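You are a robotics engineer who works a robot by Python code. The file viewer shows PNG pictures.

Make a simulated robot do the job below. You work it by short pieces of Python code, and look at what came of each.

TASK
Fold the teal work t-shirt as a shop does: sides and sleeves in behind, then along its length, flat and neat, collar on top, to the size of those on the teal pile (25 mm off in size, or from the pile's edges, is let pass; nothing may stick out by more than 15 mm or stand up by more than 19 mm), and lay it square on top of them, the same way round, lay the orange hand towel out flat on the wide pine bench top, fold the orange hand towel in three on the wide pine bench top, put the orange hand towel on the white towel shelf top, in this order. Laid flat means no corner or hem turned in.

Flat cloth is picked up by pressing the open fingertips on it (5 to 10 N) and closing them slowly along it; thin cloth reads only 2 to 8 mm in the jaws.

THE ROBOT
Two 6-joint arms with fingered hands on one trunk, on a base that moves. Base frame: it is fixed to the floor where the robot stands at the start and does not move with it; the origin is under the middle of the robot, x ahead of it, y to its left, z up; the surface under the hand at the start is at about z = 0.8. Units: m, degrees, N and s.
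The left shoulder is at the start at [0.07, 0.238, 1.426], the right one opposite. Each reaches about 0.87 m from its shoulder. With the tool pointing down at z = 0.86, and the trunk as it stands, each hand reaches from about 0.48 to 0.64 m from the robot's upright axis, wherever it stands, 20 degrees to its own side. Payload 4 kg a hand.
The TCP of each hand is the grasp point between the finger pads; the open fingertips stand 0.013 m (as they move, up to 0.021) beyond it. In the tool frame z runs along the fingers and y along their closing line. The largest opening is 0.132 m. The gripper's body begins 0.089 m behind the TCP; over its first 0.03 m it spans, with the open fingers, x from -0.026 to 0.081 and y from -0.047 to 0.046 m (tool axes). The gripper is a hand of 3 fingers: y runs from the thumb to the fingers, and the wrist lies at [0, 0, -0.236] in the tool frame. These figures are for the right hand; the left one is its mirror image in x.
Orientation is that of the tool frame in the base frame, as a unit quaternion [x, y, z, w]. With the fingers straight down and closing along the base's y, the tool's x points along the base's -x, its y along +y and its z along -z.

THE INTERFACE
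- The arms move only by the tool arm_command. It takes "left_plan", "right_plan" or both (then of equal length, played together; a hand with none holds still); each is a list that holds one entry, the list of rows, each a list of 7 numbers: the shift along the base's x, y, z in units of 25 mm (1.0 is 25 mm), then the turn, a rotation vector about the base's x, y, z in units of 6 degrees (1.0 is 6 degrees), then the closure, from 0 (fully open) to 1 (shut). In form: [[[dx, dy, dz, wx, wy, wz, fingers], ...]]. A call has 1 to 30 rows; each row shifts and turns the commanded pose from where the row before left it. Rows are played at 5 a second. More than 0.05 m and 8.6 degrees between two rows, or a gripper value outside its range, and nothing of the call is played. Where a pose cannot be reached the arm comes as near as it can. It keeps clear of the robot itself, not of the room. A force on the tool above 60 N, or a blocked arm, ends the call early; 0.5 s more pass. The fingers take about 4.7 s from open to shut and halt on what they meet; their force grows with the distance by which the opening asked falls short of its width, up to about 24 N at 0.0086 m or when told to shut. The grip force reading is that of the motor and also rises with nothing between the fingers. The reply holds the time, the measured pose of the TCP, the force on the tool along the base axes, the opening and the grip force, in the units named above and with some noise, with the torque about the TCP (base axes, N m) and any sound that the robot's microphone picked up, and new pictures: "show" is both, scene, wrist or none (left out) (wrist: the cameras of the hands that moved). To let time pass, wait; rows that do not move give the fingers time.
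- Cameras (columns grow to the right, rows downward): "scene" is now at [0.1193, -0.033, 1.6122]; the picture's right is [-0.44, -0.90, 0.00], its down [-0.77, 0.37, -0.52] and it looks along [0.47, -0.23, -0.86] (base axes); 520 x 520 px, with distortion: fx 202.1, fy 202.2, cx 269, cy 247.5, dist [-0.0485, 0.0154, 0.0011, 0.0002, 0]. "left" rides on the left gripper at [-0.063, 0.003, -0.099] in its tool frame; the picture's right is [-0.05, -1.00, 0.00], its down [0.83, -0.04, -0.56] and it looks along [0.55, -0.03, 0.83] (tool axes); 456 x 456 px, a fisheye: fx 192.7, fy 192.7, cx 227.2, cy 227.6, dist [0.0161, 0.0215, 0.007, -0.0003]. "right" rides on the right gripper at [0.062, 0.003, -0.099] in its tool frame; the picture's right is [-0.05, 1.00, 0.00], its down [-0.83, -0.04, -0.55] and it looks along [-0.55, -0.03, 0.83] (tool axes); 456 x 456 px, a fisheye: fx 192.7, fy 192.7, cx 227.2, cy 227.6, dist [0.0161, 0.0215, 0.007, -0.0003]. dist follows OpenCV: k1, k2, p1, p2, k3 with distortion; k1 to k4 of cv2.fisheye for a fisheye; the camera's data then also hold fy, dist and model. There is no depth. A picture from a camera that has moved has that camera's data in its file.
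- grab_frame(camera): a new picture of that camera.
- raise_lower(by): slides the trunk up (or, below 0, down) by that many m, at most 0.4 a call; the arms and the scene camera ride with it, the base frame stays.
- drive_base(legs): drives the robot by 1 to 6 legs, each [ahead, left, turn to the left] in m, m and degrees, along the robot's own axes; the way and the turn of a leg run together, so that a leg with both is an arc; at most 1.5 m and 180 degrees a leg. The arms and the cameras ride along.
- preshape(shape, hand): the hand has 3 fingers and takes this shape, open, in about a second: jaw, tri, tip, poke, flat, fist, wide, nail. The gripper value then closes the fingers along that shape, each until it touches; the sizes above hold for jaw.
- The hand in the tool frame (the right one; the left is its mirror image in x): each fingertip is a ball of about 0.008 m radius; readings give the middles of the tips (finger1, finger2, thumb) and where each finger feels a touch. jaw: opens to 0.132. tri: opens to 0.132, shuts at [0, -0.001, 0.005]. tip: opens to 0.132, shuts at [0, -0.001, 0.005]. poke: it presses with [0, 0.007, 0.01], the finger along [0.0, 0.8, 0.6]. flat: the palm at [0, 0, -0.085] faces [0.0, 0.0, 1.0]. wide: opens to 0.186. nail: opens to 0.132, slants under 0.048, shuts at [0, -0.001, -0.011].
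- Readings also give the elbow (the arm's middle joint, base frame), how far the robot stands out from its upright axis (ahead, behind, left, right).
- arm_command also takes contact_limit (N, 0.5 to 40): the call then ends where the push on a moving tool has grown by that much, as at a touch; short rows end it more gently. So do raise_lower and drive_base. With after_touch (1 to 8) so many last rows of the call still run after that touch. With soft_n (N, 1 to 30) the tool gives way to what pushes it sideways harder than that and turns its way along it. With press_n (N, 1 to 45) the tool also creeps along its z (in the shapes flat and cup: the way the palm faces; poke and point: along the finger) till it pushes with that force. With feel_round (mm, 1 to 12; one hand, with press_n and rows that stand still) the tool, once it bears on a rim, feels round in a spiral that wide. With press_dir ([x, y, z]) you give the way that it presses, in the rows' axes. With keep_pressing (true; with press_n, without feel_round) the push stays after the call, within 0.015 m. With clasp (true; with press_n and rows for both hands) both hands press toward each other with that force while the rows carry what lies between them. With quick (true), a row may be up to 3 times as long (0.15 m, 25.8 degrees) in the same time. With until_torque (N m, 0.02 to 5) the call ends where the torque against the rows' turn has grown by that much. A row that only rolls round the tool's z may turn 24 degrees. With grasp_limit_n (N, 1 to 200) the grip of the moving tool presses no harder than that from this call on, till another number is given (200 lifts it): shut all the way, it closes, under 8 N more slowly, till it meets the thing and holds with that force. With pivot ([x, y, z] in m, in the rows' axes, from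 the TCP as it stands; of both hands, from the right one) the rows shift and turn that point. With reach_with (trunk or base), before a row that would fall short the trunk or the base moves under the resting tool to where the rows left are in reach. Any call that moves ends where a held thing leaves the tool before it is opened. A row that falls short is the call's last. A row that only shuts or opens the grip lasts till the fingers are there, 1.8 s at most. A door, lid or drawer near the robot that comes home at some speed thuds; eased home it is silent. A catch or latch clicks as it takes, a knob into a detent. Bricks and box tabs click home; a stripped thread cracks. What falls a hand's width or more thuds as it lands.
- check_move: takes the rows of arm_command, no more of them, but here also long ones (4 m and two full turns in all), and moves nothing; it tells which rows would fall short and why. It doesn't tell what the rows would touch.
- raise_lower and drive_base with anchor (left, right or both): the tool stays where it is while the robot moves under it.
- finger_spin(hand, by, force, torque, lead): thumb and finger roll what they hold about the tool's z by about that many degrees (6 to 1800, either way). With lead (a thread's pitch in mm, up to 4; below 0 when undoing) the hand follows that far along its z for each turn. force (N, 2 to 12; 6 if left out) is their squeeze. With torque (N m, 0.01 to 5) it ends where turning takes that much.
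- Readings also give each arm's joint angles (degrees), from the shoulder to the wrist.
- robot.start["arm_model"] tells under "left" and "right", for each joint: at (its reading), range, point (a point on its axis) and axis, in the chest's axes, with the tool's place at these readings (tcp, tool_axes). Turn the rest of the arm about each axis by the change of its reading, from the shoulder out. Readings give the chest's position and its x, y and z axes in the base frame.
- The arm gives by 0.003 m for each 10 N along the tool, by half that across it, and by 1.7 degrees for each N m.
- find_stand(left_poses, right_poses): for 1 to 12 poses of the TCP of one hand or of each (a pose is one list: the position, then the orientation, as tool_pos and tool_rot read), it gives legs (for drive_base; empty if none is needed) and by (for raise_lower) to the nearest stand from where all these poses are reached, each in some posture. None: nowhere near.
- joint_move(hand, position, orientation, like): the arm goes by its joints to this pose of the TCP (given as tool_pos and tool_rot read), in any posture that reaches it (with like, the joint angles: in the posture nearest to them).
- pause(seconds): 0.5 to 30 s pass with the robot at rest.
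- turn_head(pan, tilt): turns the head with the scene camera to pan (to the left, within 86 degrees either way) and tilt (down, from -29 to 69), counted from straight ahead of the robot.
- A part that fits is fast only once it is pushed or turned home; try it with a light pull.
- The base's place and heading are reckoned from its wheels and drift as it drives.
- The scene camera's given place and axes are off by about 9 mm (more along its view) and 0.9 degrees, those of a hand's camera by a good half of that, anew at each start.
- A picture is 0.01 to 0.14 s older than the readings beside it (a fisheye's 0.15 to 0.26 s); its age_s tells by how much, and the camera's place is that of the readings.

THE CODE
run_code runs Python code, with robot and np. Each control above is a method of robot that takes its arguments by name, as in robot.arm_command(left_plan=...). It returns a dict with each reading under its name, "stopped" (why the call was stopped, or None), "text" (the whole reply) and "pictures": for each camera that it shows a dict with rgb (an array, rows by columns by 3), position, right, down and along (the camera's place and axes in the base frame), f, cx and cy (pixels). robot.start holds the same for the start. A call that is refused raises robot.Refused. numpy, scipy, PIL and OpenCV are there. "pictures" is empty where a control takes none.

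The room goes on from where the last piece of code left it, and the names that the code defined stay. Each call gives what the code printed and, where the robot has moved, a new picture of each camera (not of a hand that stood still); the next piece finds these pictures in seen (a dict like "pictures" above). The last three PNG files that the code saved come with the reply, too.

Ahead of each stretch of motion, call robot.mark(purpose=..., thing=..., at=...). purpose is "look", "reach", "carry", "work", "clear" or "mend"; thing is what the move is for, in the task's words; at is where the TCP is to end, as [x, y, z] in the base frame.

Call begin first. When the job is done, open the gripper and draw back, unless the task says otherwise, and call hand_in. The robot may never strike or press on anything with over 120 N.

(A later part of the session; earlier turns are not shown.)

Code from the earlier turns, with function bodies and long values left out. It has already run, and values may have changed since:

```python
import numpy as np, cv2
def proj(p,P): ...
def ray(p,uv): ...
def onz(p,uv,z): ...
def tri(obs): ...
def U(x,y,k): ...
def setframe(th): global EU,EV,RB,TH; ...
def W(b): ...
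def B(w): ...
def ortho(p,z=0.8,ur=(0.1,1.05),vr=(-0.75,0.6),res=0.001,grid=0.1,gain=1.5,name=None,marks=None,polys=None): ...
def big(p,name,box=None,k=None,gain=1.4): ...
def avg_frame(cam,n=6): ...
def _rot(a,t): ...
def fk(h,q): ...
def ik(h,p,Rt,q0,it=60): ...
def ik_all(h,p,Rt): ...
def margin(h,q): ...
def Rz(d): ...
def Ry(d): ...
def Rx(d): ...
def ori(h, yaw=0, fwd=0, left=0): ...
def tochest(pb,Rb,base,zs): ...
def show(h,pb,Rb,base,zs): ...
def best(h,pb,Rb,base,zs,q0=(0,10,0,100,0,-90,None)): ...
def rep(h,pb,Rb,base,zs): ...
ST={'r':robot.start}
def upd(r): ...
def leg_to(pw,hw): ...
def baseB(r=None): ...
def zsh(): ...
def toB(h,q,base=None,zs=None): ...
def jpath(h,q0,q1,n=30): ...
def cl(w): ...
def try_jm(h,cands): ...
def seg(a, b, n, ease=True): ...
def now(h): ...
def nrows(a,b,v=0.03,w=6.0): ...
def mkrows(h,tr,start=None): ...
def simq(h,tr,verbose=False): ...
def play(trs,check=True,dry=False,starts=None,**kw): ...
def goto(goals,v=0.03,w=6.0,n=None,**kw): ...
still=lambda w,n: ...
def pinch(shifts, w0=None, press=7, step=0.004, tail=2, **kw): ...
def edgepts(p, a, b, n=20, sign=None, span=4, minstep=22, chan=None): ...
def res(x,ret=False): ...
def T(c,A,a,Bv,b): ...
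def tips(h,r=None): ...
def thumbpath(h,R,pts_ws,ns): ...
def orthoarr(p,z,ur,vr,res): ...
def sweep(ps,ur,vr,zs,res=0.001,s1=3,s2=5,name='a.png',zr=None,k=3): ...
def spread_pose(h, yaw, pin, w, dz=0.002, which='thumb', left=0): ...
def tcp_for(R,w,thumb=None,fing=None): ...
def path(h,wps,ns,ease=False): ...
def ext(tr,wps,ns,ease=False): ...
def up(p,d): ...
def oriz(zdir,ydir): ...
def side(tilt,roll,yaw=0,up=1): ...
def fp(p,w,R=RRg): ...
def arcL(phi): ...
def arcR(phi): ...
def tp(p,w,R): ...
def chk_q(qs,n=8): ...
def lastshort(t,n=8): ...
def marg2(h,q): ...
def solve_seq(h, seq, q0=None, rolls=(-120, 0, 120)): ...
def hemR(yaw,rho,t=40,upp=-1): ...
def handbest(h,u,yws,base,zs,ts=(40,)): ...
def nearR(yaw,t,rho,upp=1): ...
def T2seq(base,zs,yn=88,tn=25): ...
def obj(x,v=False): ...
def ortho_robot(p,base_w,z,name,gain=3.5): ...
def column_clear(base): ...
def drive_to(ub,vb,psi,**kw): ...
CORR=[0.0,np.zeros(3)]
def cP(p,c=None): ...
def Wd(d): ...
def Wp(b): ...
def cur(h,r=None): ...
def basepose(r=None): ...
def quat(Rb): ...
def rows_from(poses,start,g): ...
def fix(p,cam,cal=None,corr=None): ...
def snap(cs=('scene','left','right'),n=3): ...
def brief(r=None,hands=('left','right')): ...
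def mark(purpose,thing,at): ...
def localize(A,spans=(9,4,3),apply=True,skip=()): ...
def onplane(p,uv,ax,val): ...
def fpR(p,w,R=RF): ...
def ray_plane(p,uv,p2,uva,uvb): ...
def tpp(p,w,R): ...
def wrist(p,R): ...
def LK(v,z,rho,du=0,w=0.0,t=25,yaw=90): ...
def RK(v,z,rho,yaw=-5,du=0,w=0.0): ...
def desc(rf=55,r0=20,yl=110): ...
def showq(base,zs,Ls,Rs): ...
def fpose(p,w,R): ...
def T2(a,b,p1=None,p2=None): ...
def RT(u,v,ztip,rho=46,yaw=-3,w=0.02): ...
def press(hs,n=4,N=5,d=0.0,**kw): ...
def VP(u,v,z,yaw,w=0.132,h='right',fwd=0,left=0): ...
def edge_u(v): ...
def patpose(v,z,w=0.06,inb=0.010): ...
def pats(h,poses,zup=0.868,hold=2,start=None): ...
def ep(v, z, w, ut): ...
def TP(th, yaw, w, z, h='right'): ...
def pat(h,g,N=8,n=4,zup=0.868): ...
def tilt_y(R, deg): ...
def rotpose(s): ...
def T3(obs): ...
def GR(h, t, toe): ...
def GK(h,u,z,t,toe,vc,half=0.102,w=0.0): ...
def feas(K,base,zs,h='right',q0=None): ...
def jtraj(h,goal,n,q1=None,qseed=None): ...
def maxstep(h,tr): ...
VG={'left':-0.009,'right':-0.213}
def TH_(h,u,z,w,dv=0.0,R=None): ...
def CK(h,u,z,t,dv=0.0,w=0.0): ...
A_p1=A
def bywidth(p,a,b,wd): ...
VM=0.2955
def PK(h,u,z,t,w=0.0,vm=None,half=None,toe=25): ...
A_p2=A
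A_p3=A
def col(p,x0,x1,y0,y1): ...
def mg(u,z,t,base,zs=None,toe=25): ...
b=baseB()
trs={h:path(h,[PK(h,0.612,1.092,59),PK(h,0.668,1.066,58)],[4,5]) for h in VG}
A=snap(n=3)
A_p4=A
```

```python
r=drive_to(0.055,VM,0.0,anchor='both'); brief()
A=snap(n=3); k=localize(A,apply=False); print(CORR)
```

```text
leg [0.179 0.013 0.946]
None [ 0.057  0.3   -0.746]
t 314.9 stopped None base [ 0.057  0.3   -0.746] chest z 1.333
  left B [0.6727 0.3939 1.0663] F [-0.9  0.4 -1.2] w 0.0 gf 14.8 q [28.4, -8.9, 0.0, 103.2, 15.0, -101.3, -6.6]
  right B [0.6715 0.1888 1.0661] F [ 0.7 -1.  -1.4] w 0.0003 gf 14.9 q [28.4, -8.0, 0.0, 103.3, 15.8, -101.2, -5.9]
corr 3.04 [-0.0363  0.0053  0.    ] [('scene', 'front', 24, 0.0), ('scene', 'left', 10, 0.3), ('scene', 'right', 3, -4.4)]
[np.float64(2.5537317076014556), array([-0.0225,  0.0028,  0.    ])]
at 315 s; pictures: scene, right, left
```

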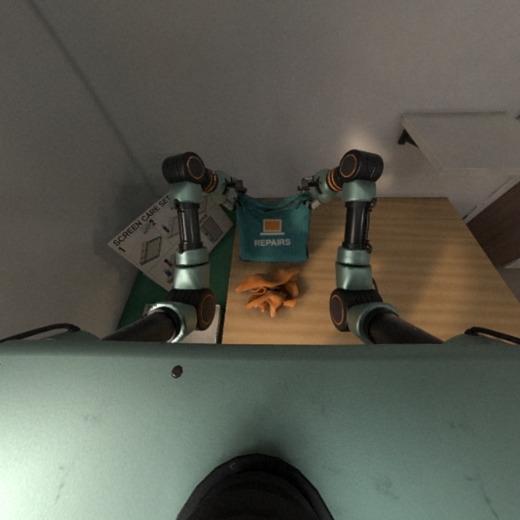

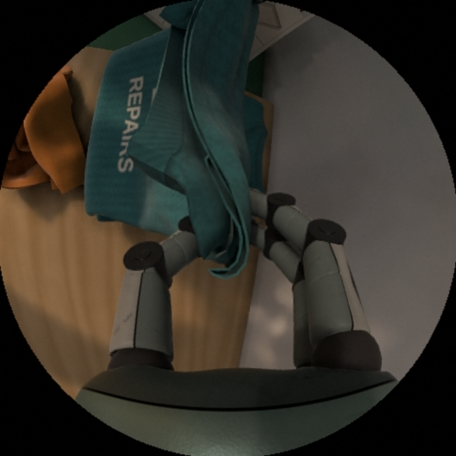

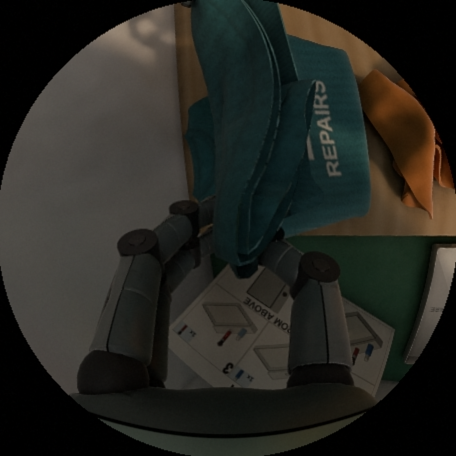

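```python
def reloc(A0,A1,regions,apply=False,cams=('left','right')):
    # regions: (ur,vr,z); match ortho patches between two snapshots, fit a planar rigid correction
    pts=[]
    for c in cams:
        p0,p1=fix(A0[c],c),fix(A1[c],c,corr=CORR)
        for ur,vr,z in regions:
            a=orthoarr(p0,z,ur,vr,0.001); b=orthoarr(p1,z,(ur[0]-.025,ur[1]+.025),(vr[0]-.025,vr[1]+.025),0.001)
            if (a.sum(-1)<5).mean()>0.02: continue
            m=cv2.matchTemplate(b,a,cv2.TM_CCOEFF_NORMED); _,mx,_,loc=cv2.minMaxLoc(m)
            d=np.array([(25-loc[1])*0.001,(25-loc[0])*0.001]); pts.append((c,np.mean(ur),np.mean(vr),d,mx)); print(c,round(np.mean(ur),2),round(np.mean(vr),2),'seen shifted by',d,round(mx,2))
    return pts
pts=reloc(A_p4,A,[((0.45,0.54),(0.19,0.30),0.835),((0.44,0.54),(0.33,0.45),0.835),((0.55,0.62),(0.12,0.19),0.82),((0.55,0.62),(0.39,0.48),0.82),((0.88,0.96),(0.22,0.42),0.82)])
```

```text
left 0.49 0.39 seen shifted by [ 0.002 -0.001] 0.99
left 0.58 0.16 seen shifted by [ 0.009 -0.005] 0.87
left 0.58 0.44 seen shifted by [ 0.006 -0.001] 0.98
left 0.92 0.32 seen shifted by [ 0.002 -0.006] 0.99
right 0.5 0.24 seen shifted by [ 0.002 -0.002] 0.99
right 0.58 0.16 seen shifted by [ 0.002 -0.001] 0.89
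right 0.58 0.44 seen shifted by [ 0.008 -0.003] 0.98
right 0.92 0.32 seen shifted by [ 0.001 -0.007] 0.99
at 315 s; pictures: none, as the robot has not moved
```

```python
CORR[1]=CORR[1]+W([-0.003,0.003,0])
trs={h:path(h,[PK(h,0.728,1.017,66),PK(h,0.78,0.955,73)],[5,5]) for h in VG}
r=play(trs)
A_p5=snap(n=3)
if r and not r['stopped']:
    print(column_clear((0.228,VM,0)))
    r=drive_to(0.228,VM,0.0,anchor='both'); brief()
    A=snap(n=3); A_p6=A
    pts=reloc(A_p5,A,[((0.45,0.54),(0.19,0.30),0.835),((0.44,0.54),(0.33,0.45),0.835),((0.55,0.62),(0.12,0.19),0.82),((0.55,0.62),(0.39,0.48),0.82),((0.88,0.96),(0.22,0.42),0.82)])
    ortho(fix(A['scene'],'scene'),0.84,(0.5,0.97),(0.08,0.5),0.0005,0.05,1.9,'a.png')
    big(A['left'],'b.png',k=2.2,gain=2.6); big(A['right'],'c.png',k=2.2,gain=1.9)
```

```text
left rows 10 ik err 0.0001 margin 15 end q [ 56.  -4.   0.  36.  21. -77. -11.]
right rows 10 ik err 0.0001 margin 16 end q [ 59.  -4.   0.  31.  21. -75. -13.]
(np.float64(0.088), np.float64(0.08950000000000002))
leg [ 0.174 -0.006  0.746]
None [0.229 0.295 0.754]
t 322.2 stopped None base [0.229 0.295 0.754] chest z 1.333
  left B [0.7812 0.3991 0.955 ] F [-0.3  0.4 -0.9] w 0.0 gf 15.1 q [18.5, -8.3, 0.0, 100.0, 15.6, -102.4, -5.4]
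  right B [0.7829 0.195  0.9554] F [ 0.6 -1.5 -1.4] w 0.0003 gf 14.9 q [18.7, -7.7, 0.0, 99.9, 16.2, -102.8, -4.7]
left 0.58 0.44 seen shifted by [0.005 0.   ] 0.96
left 0.92 0.32 seen shifted by [0.003 0.002] 0.99
right 0.58 0.16 seen shifted by [0.003 0.   ] 0.99
right 0.92 0.32 seen shifted by [0.003 0.   ] 0.99
at 323 s; pictures: scene, right, left, a.png, b.png, c.png
```

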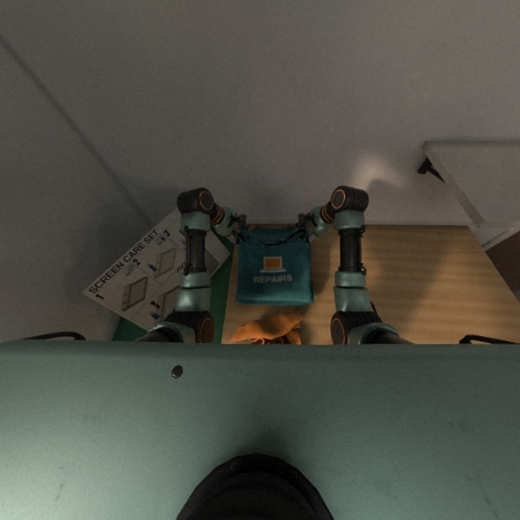

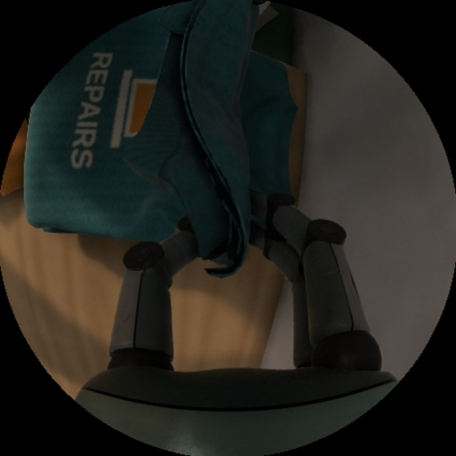

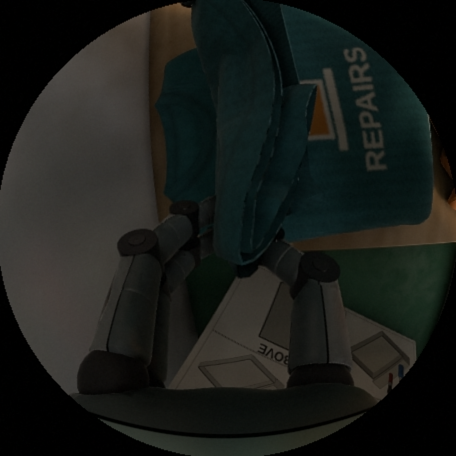

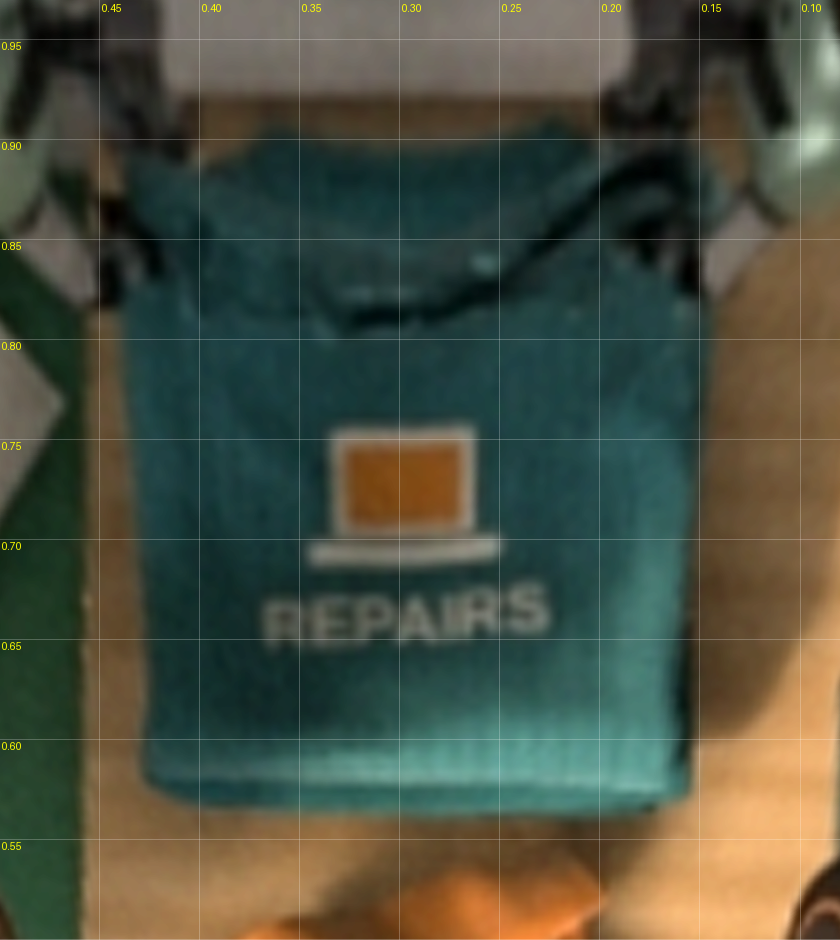

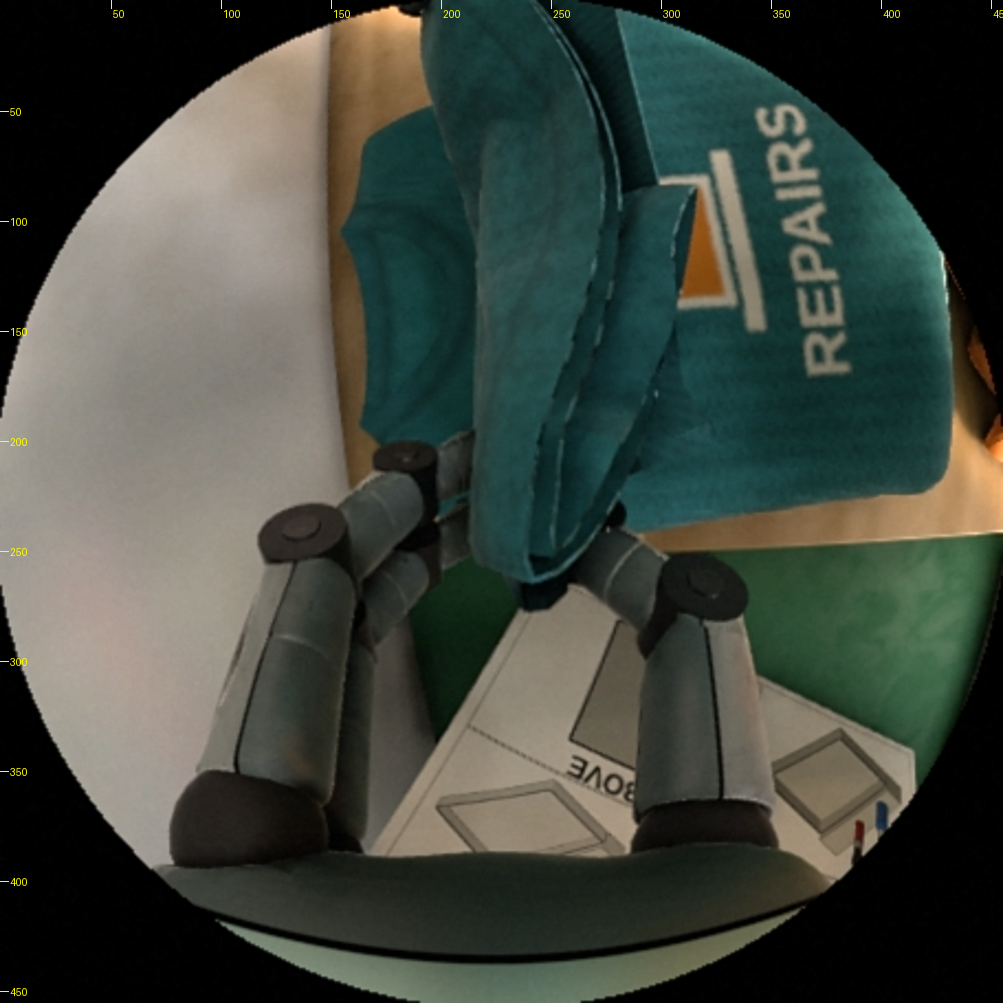

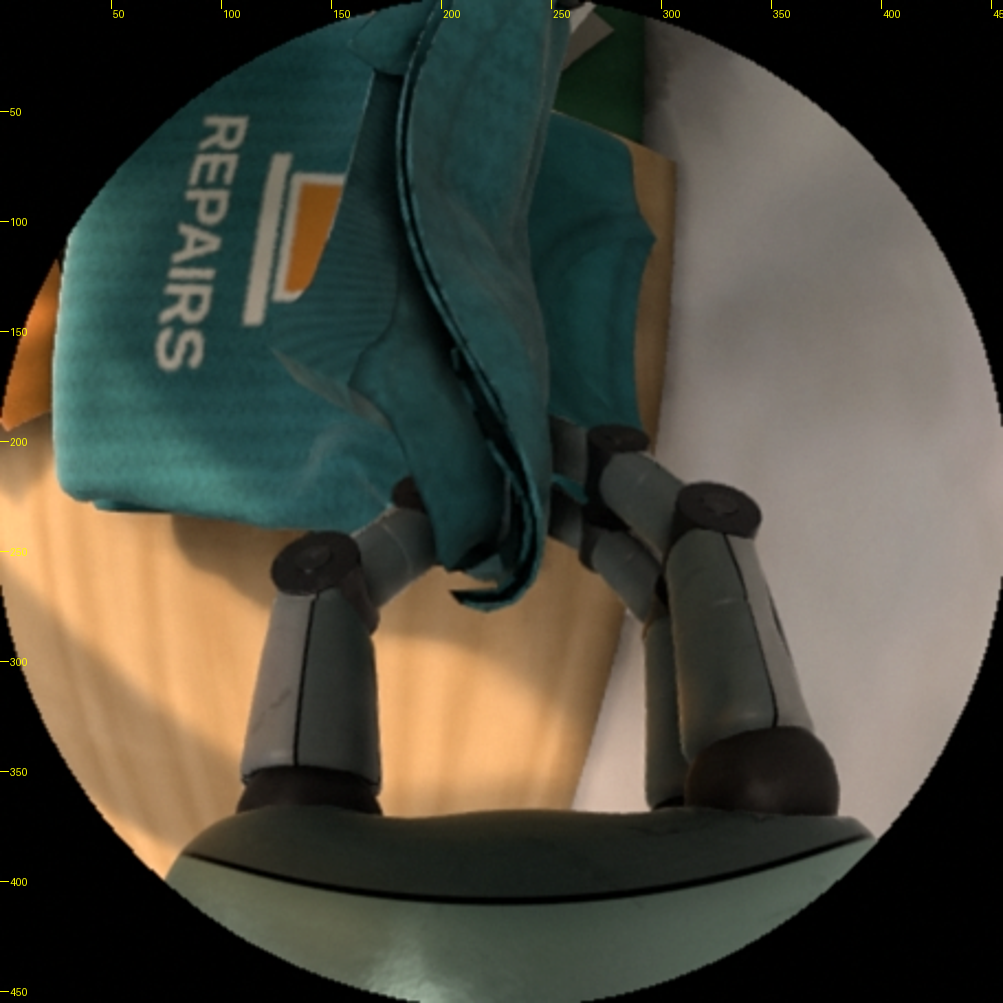

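```python
CORR[1]=CORR[1]+W([-0.003,0.0,0])
for p in A.values(): p['corr']=list(CORR)
pr=fix(A['right'],'right'); pl=fix(A['left'],'left'); ps=fix(A['scene'],'scene')
print('wall',B(onz(pl,[[149,60],[150,130],[155,205]],0.8)).round(3).tolist(),B(onz(pr,[[307,80],[301,170],[272,320]],0.8)).round(3).tolist())
print('pile collar tips',T3([(pl,[155,105]),(ps,[299,0])]) if 0 else '',B(onz(pl,[[154.5,105],[163,193]],0.826)).round(3).tolist(),B(onz(pr,[[298,107.5]],0.826)).round(3).tolist())
print('left tip tri',T3([(pl,[163,193]),(pr,[298,107.5])]))
print('pile shoulders',B(onz(pl,[[165,63]],0.826)).round(3).tolist(),B(onz(pr,[[285,64]],0.826)).round(3).tolist())
trs={h:path(h,[PK(h,0.815,0.915,82),PK(h,0.838,0.882,88),PK(h,0.851,0.860,92)],[4,4,3]) for h in VG}
play(trs,dry=True)
```

```text
wall [[0.949, 0.1, 0.8], [0.95, 0.252, 0.8], [0.954, 0.385, 0.8]] [[0.954, 0.446, 0.8], [0.951, 0.267, 0.8], [0.947, -0.025, 0.8]]
pile collar tips  [[0.918, 0.225, 0.826], [0.915, 0.368, 0.826]] [[0.916, 0.362, 0.826]]
left tip tri (array([0.922 , 0.3676, 0.8172]), array([0.4, 0.4]))
pile shoulders [[0.896, 0.151, 0.826]] [[0.888, 0.436, 0.826]]
left rows 11 ik err 0.0001 margin 14 end q [ 51.  -5.   0.  29.  21. -84.  -8.]
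right rows 11 ik err 0.0002 margin 14 end q [ 48.  -3.   0.  35.  22. -86.  -7.]
at 323 s; pictures: scene
```

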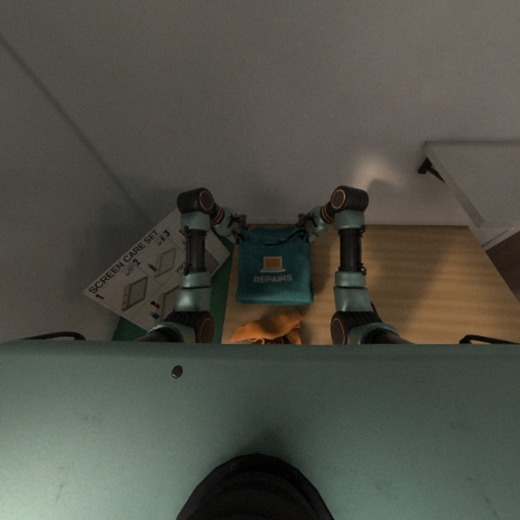

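```python
VM=0.2945
trs={h:path(h,[PK(h,0.815,0.915,82),PK(h,0.838,0.882,88),PK(h,0.851,0.860,92)],[4,4,3]) for h in VG}
r=play(trs,check=False); brief(); print(tips('left'),tips('right'))
A=snap(n=5); A_p7=A
ortho(fix(A['scene'],'scene'),0.845,(0.5,0.97),(0.08,0.5),0.0005,0.05,2.2,'a.png')
big(A['left'],'b.png',k=2.2,gain=2.8); big(A['right'],'c.png',k=2.2,gain=2.2)
```

```text
t 325.1 stopped None base [0.226 0.295 0.754] chest z 1.3333
  left B [0.8506 0.3962 0.8636] F [-1.1  0.8  6.2] w 0.0 gf 14.9 q [47.6, -4.5, 0.0, 36.9, 20.8, -87.1, -6.9]
  right B [0.85   0.1924 0.8637] F [-1.7 -1.3  6. ] w 0.0 gf 15.0 q [46.2, -3.5, 0.0, 39.5, 21.2, -88.4, -6.1]
[[0.855  0.3821 0.8631]
 [0.8595 0.4042 0.8523]
 [0.8368 0.3966 0.8594]] [[0.8588 0.2071 0.8633]
 [0.863  0.1849 0.8543]
 [0.8386 0.193  0.8593]]
at 325 s; pictures: scene, right, left, a.png, b.png, c.png
```

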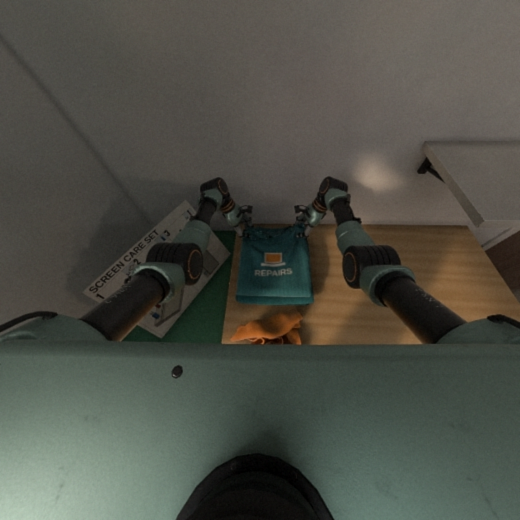

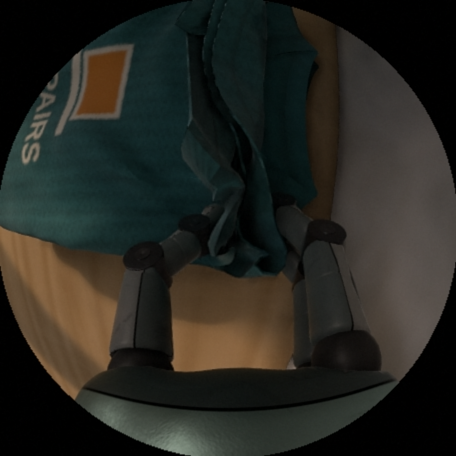

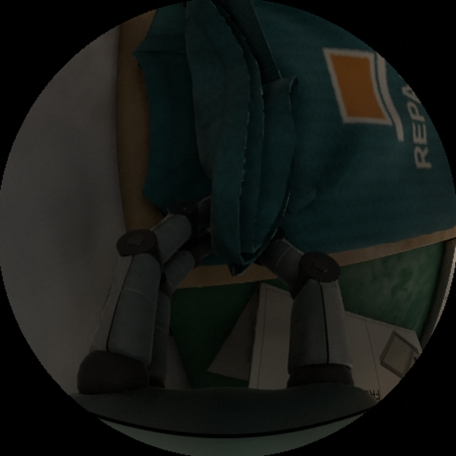

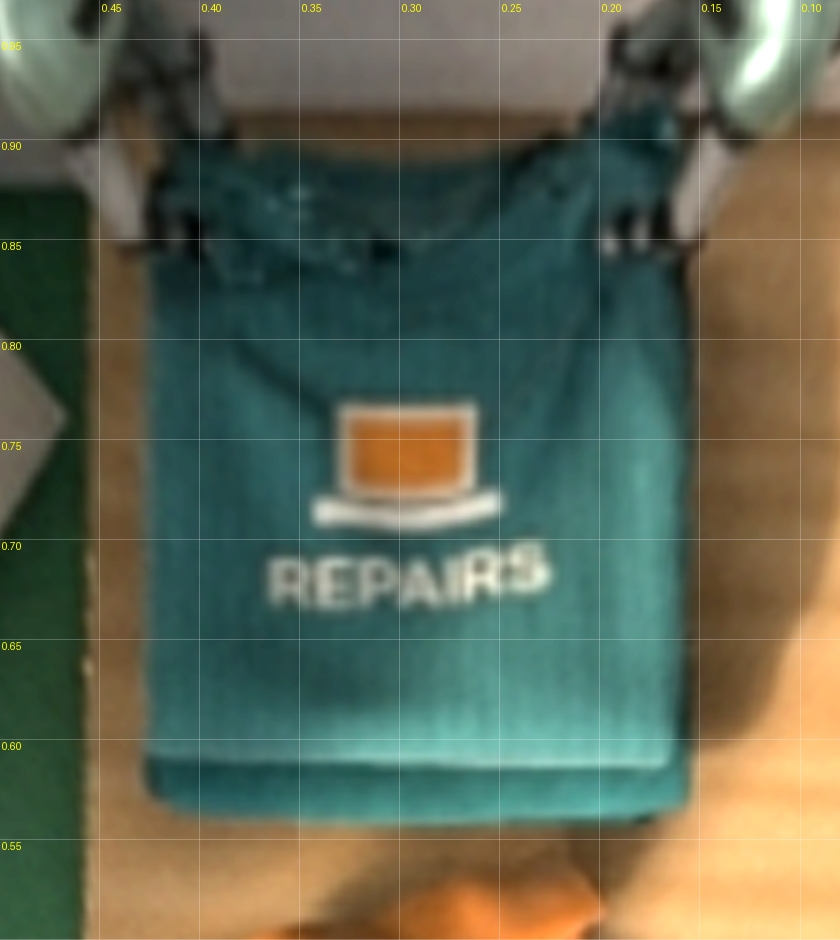

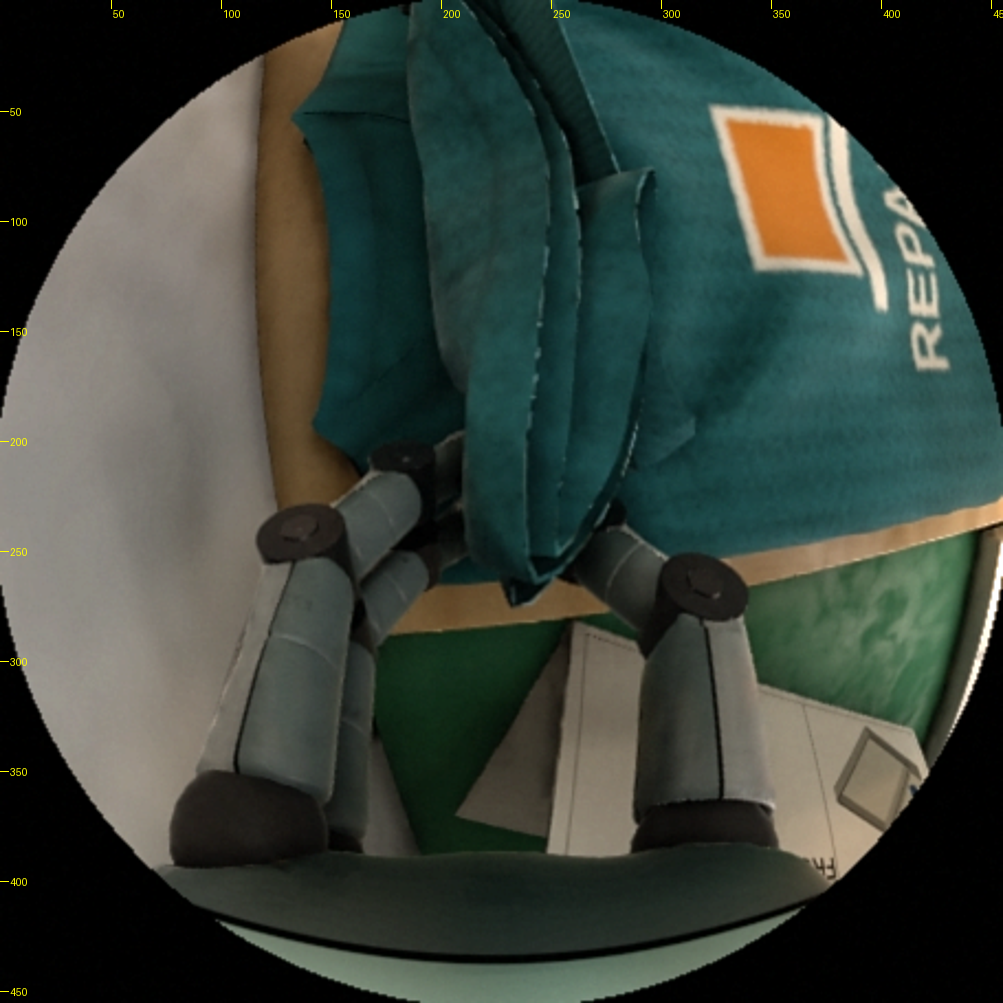

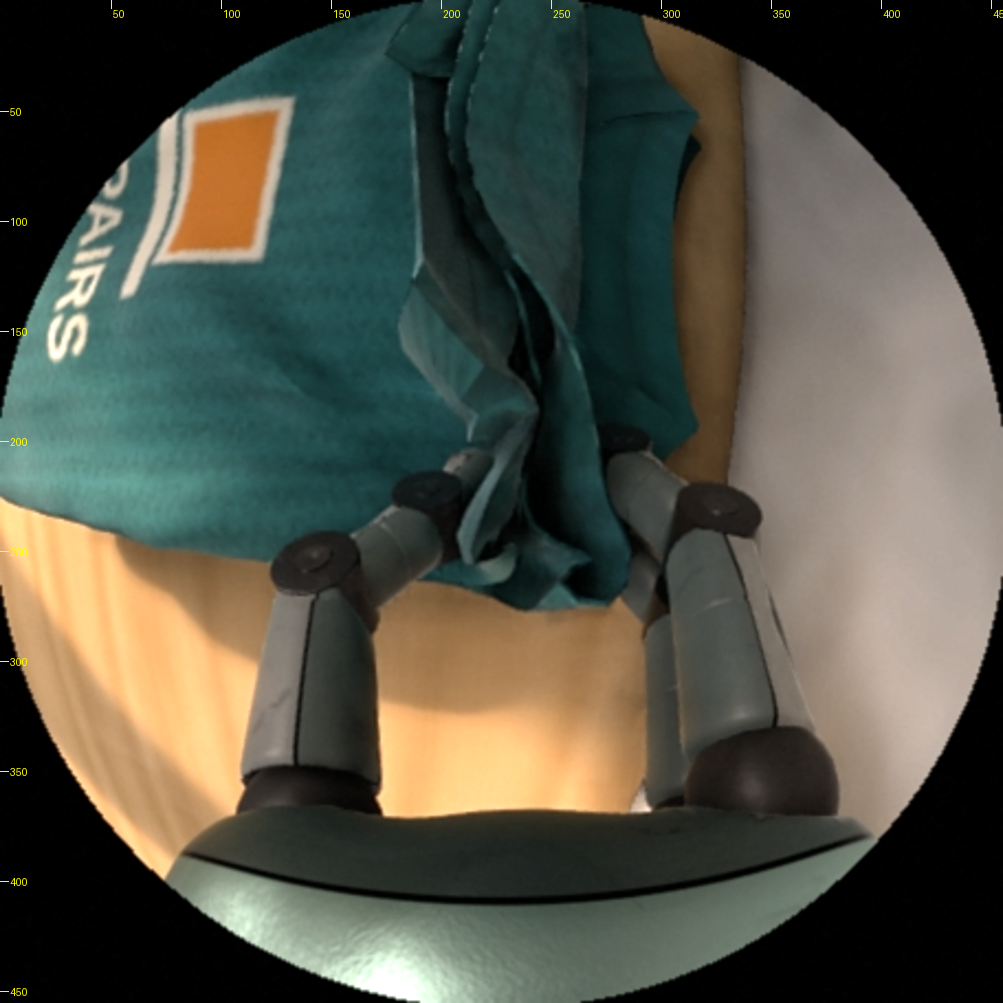

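```python
mark('clear','teal work t-shirt',[0.86,0.19,0.90])
trs={}
for h in VG:
    t0=tips(h)[2]; s=1 if h=='left' else -1
    tr=[up(now(h),0.004)]
    for i,w in enumerate((0.008,0.014,0.02,0.026,0.032)):
        tr.append(tpp(t0+[0,0,0.003+0.001*i],w,GR(h,92-1.5*(i+1),25)))
    tr=ext(tr,[tpp(t0+[0.012,0,0.014],0.034,GR(h,72,25)),tpp(t0+[0.028,0,0.012],0.034,GR(h,62,25))],[3,3])
    trs[h]=tr
    p,R,w=tr[-1]; print(h,np.round(p,3),'knuckle u',[round((p+R@np.array([x,w/2+0.046,-0.04]))[0],3) for x in(-.02,.02) for p,R,w in (tr[5],tr[8],tr[-1])])
r=play(trs,grasp_limit_n=200); brief()
A=snap(n=5); A_p8=A
ortho(fix(A['scene'],'scene'),0.855,(0.5,0.97),(0.08,0.5),0.0005,0.05,2.2,'a.png')
big(A['left'],'b.png',k=2.2,gain=2.8); big(A['right'],'c.png',k=2.2,gain=2.2)
```

```text
left [0.885 0.394 0.887] knuckle u [np.float64(0.916), np.float64(0.915), np.float64(0.917), np.float64(0.923), np.float64(0.926), np.float64(0.93)]
right [0.887 0.195 0.887] knuckle u [np.float64(0.925), np.float64(0.927), np.float64(0.931), np.float64(0.918), np.float64(0.917), np.float64(0.919)]
left rows 12 ik err 0.0001 margin 17 end q [ 29.  -6.   0.  68.  18. -72. -15.]
right rows 12 ik err 0.0002 margin 18 end q [ 28.  -5.   0.  69.  19. -72. -14.]
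t 328.9 stopped None base [0.226 0.295 0.754] chest z 1.333
  left B [0.8866 0.3953 0.8834] F [-0.9  0.8 -0.5] w 0.033 gf 0.1 q [27.9, -6.2, 0.0, 70.2, 17.8, -73.1, -14.7]
  right B [0.8876 0.1948 0.8834] F [ 0.8 -1.6 -0.5] w 0.032 gf 0.0 q [27.3, -5.1, 0.0, 71.2, 18.7, -73.0, -14.5]
at 329 s; pictures: scene, right, left, a.png, b.png, c.png
```

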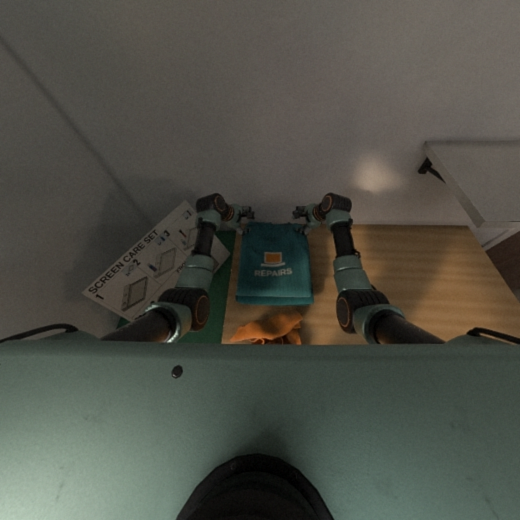

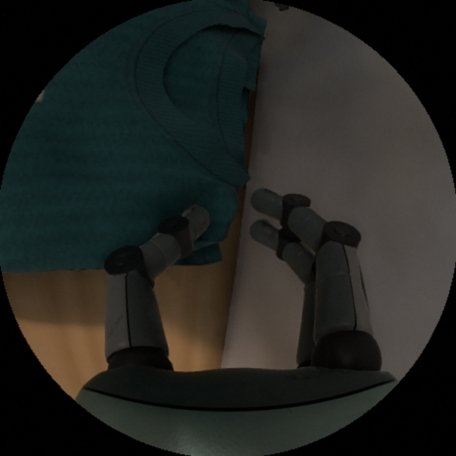

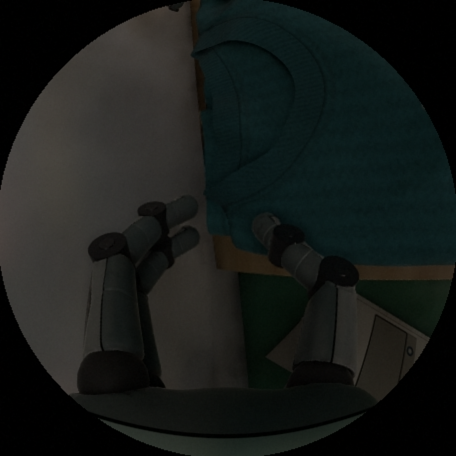

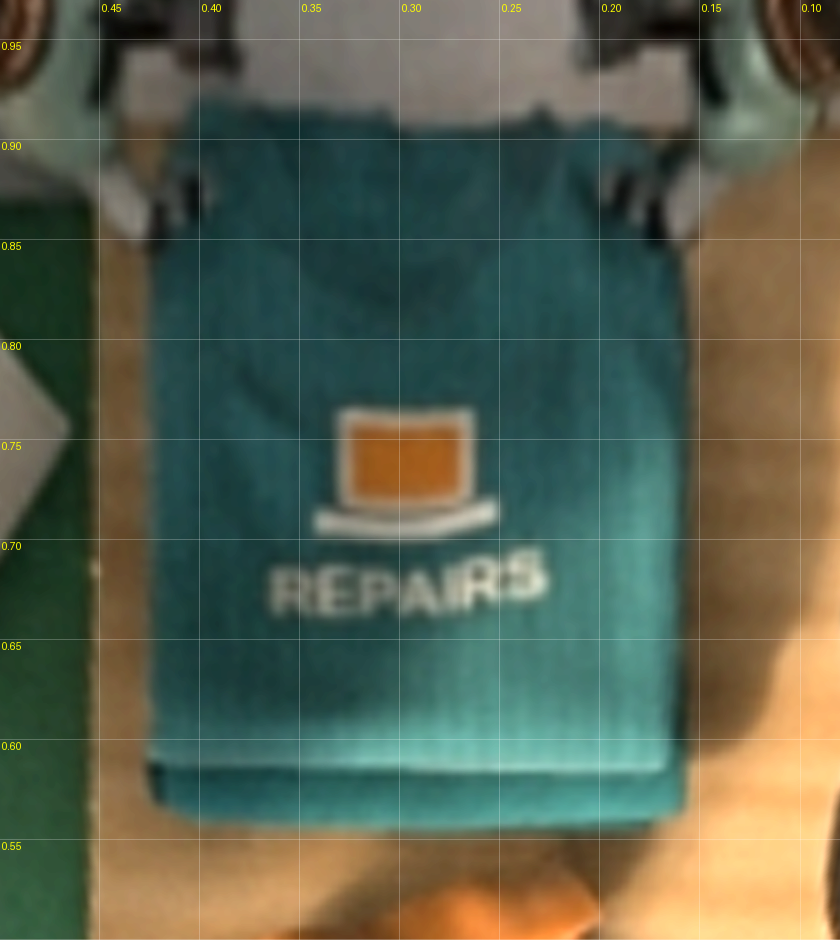

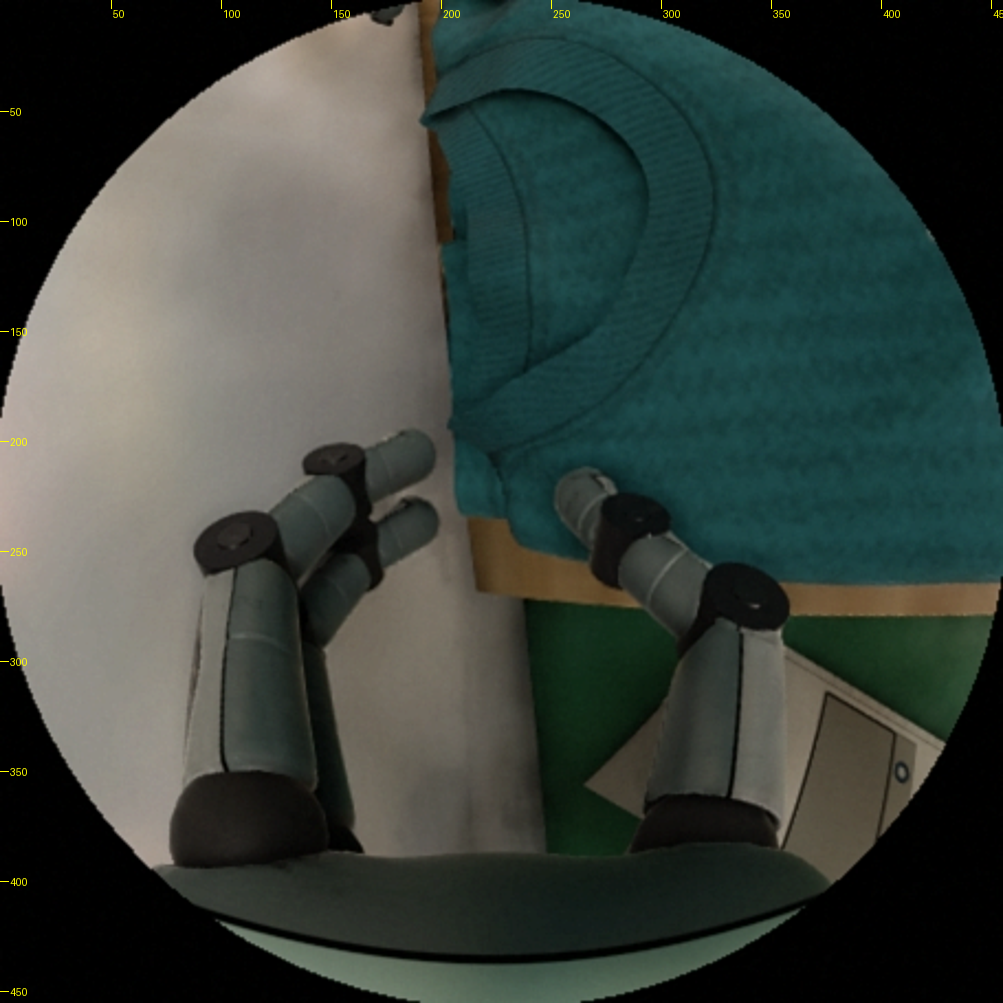

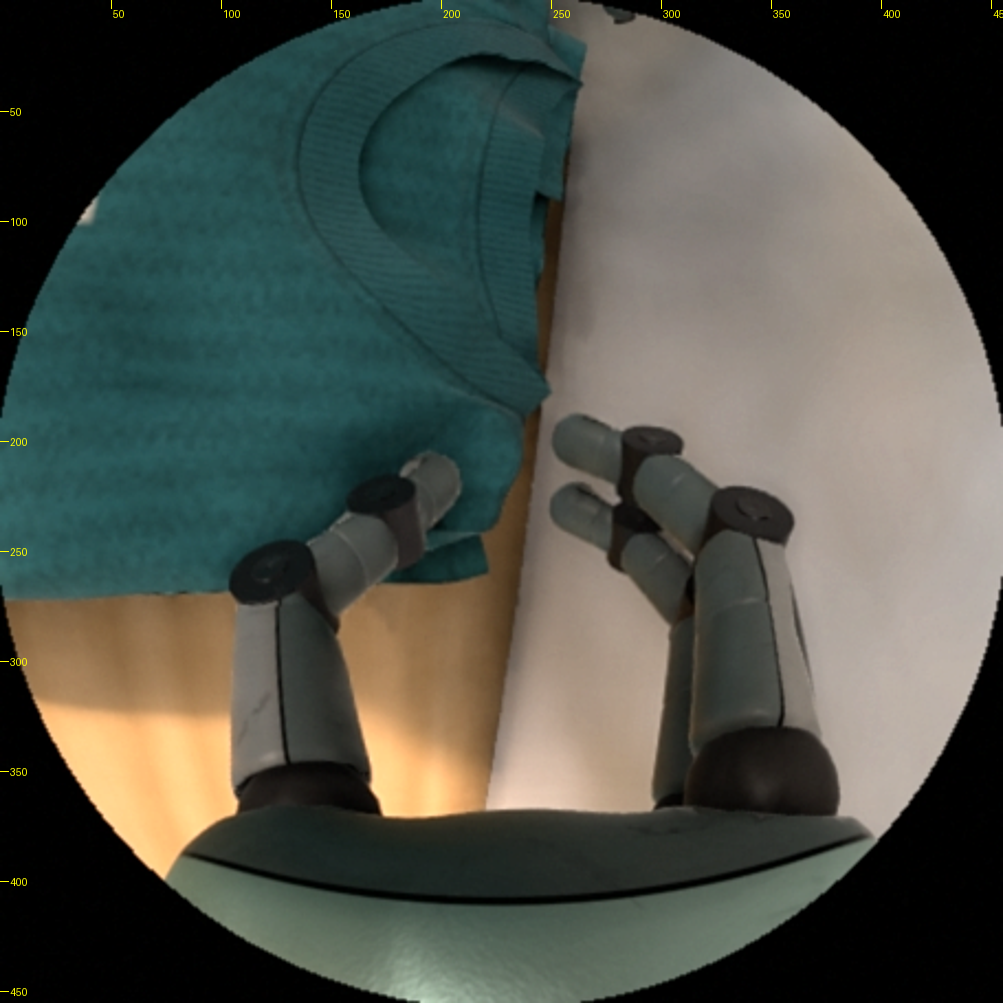

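```python
G=[lambda h:PK(h,0.86,0.945,70,0.045,half=0.108),lambda h:PK(h,0.80,0.975,72,0.055,half=0.13),lambda h:PK(h,0.74,0.985,72,0.06,half=0.15)]
for g in G: print([round(feas([g(h)],baseB(),zsh(),h,q0=ST['r'][h+'_joint angles'])[0]) for h in VG])
PS=[]
for g in G:
    r=goto({h:g(h) for h in VG},n=4)
    if r is None or r['stopped']: break
    a=snap(n=6); PS.append(a)
ps_=[fix(a[c],c) for a in PS for c in('left','right')]
H,cf=sweep(ps_,(0.55,0.95),(0.12,0.47),np.arange(0.82,0.895,0.002),name='a.png')
ortho(fix(PS[-1]['scene'],'scene'),0.86,(0.5,0.97),(0.08,0.5),0.0005,0.05,2.2,'b.png'); big(PS[1]['right'],'c.png',k=2.2,gain=2.2);
```

```text
[19, 24]
[12, 12]
[7, 7]
left rows 4 ik err 0.0 margin 17 end q [ 32.  -6.   0.  77.  18. -90.  -8.]
right rows 4 ik err 0.0 margin 19 end q [ 31.  -4.   0.  79.  19. -91.  -7.]
left rows 4 ik err 0.0 margin 12 end q [  24.   -4.    0.   95.   20. -103.   -5.]
right rows 4 ik err 0.0 margin 12 end q [  23.   -1.    0.   97.   23. -103.   -3.]
left rows 4 ik err 0.0 margin 7 end q [  16.   -0.    0.  110.   25. -108.   -2.]
right rows 4 ik err 0.0 margin 7 end q [  15.    3.    0.  112.   28. -108.    1.]
at 333 s; pictures: scene, right, left, a.png, b.png, c.png
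```

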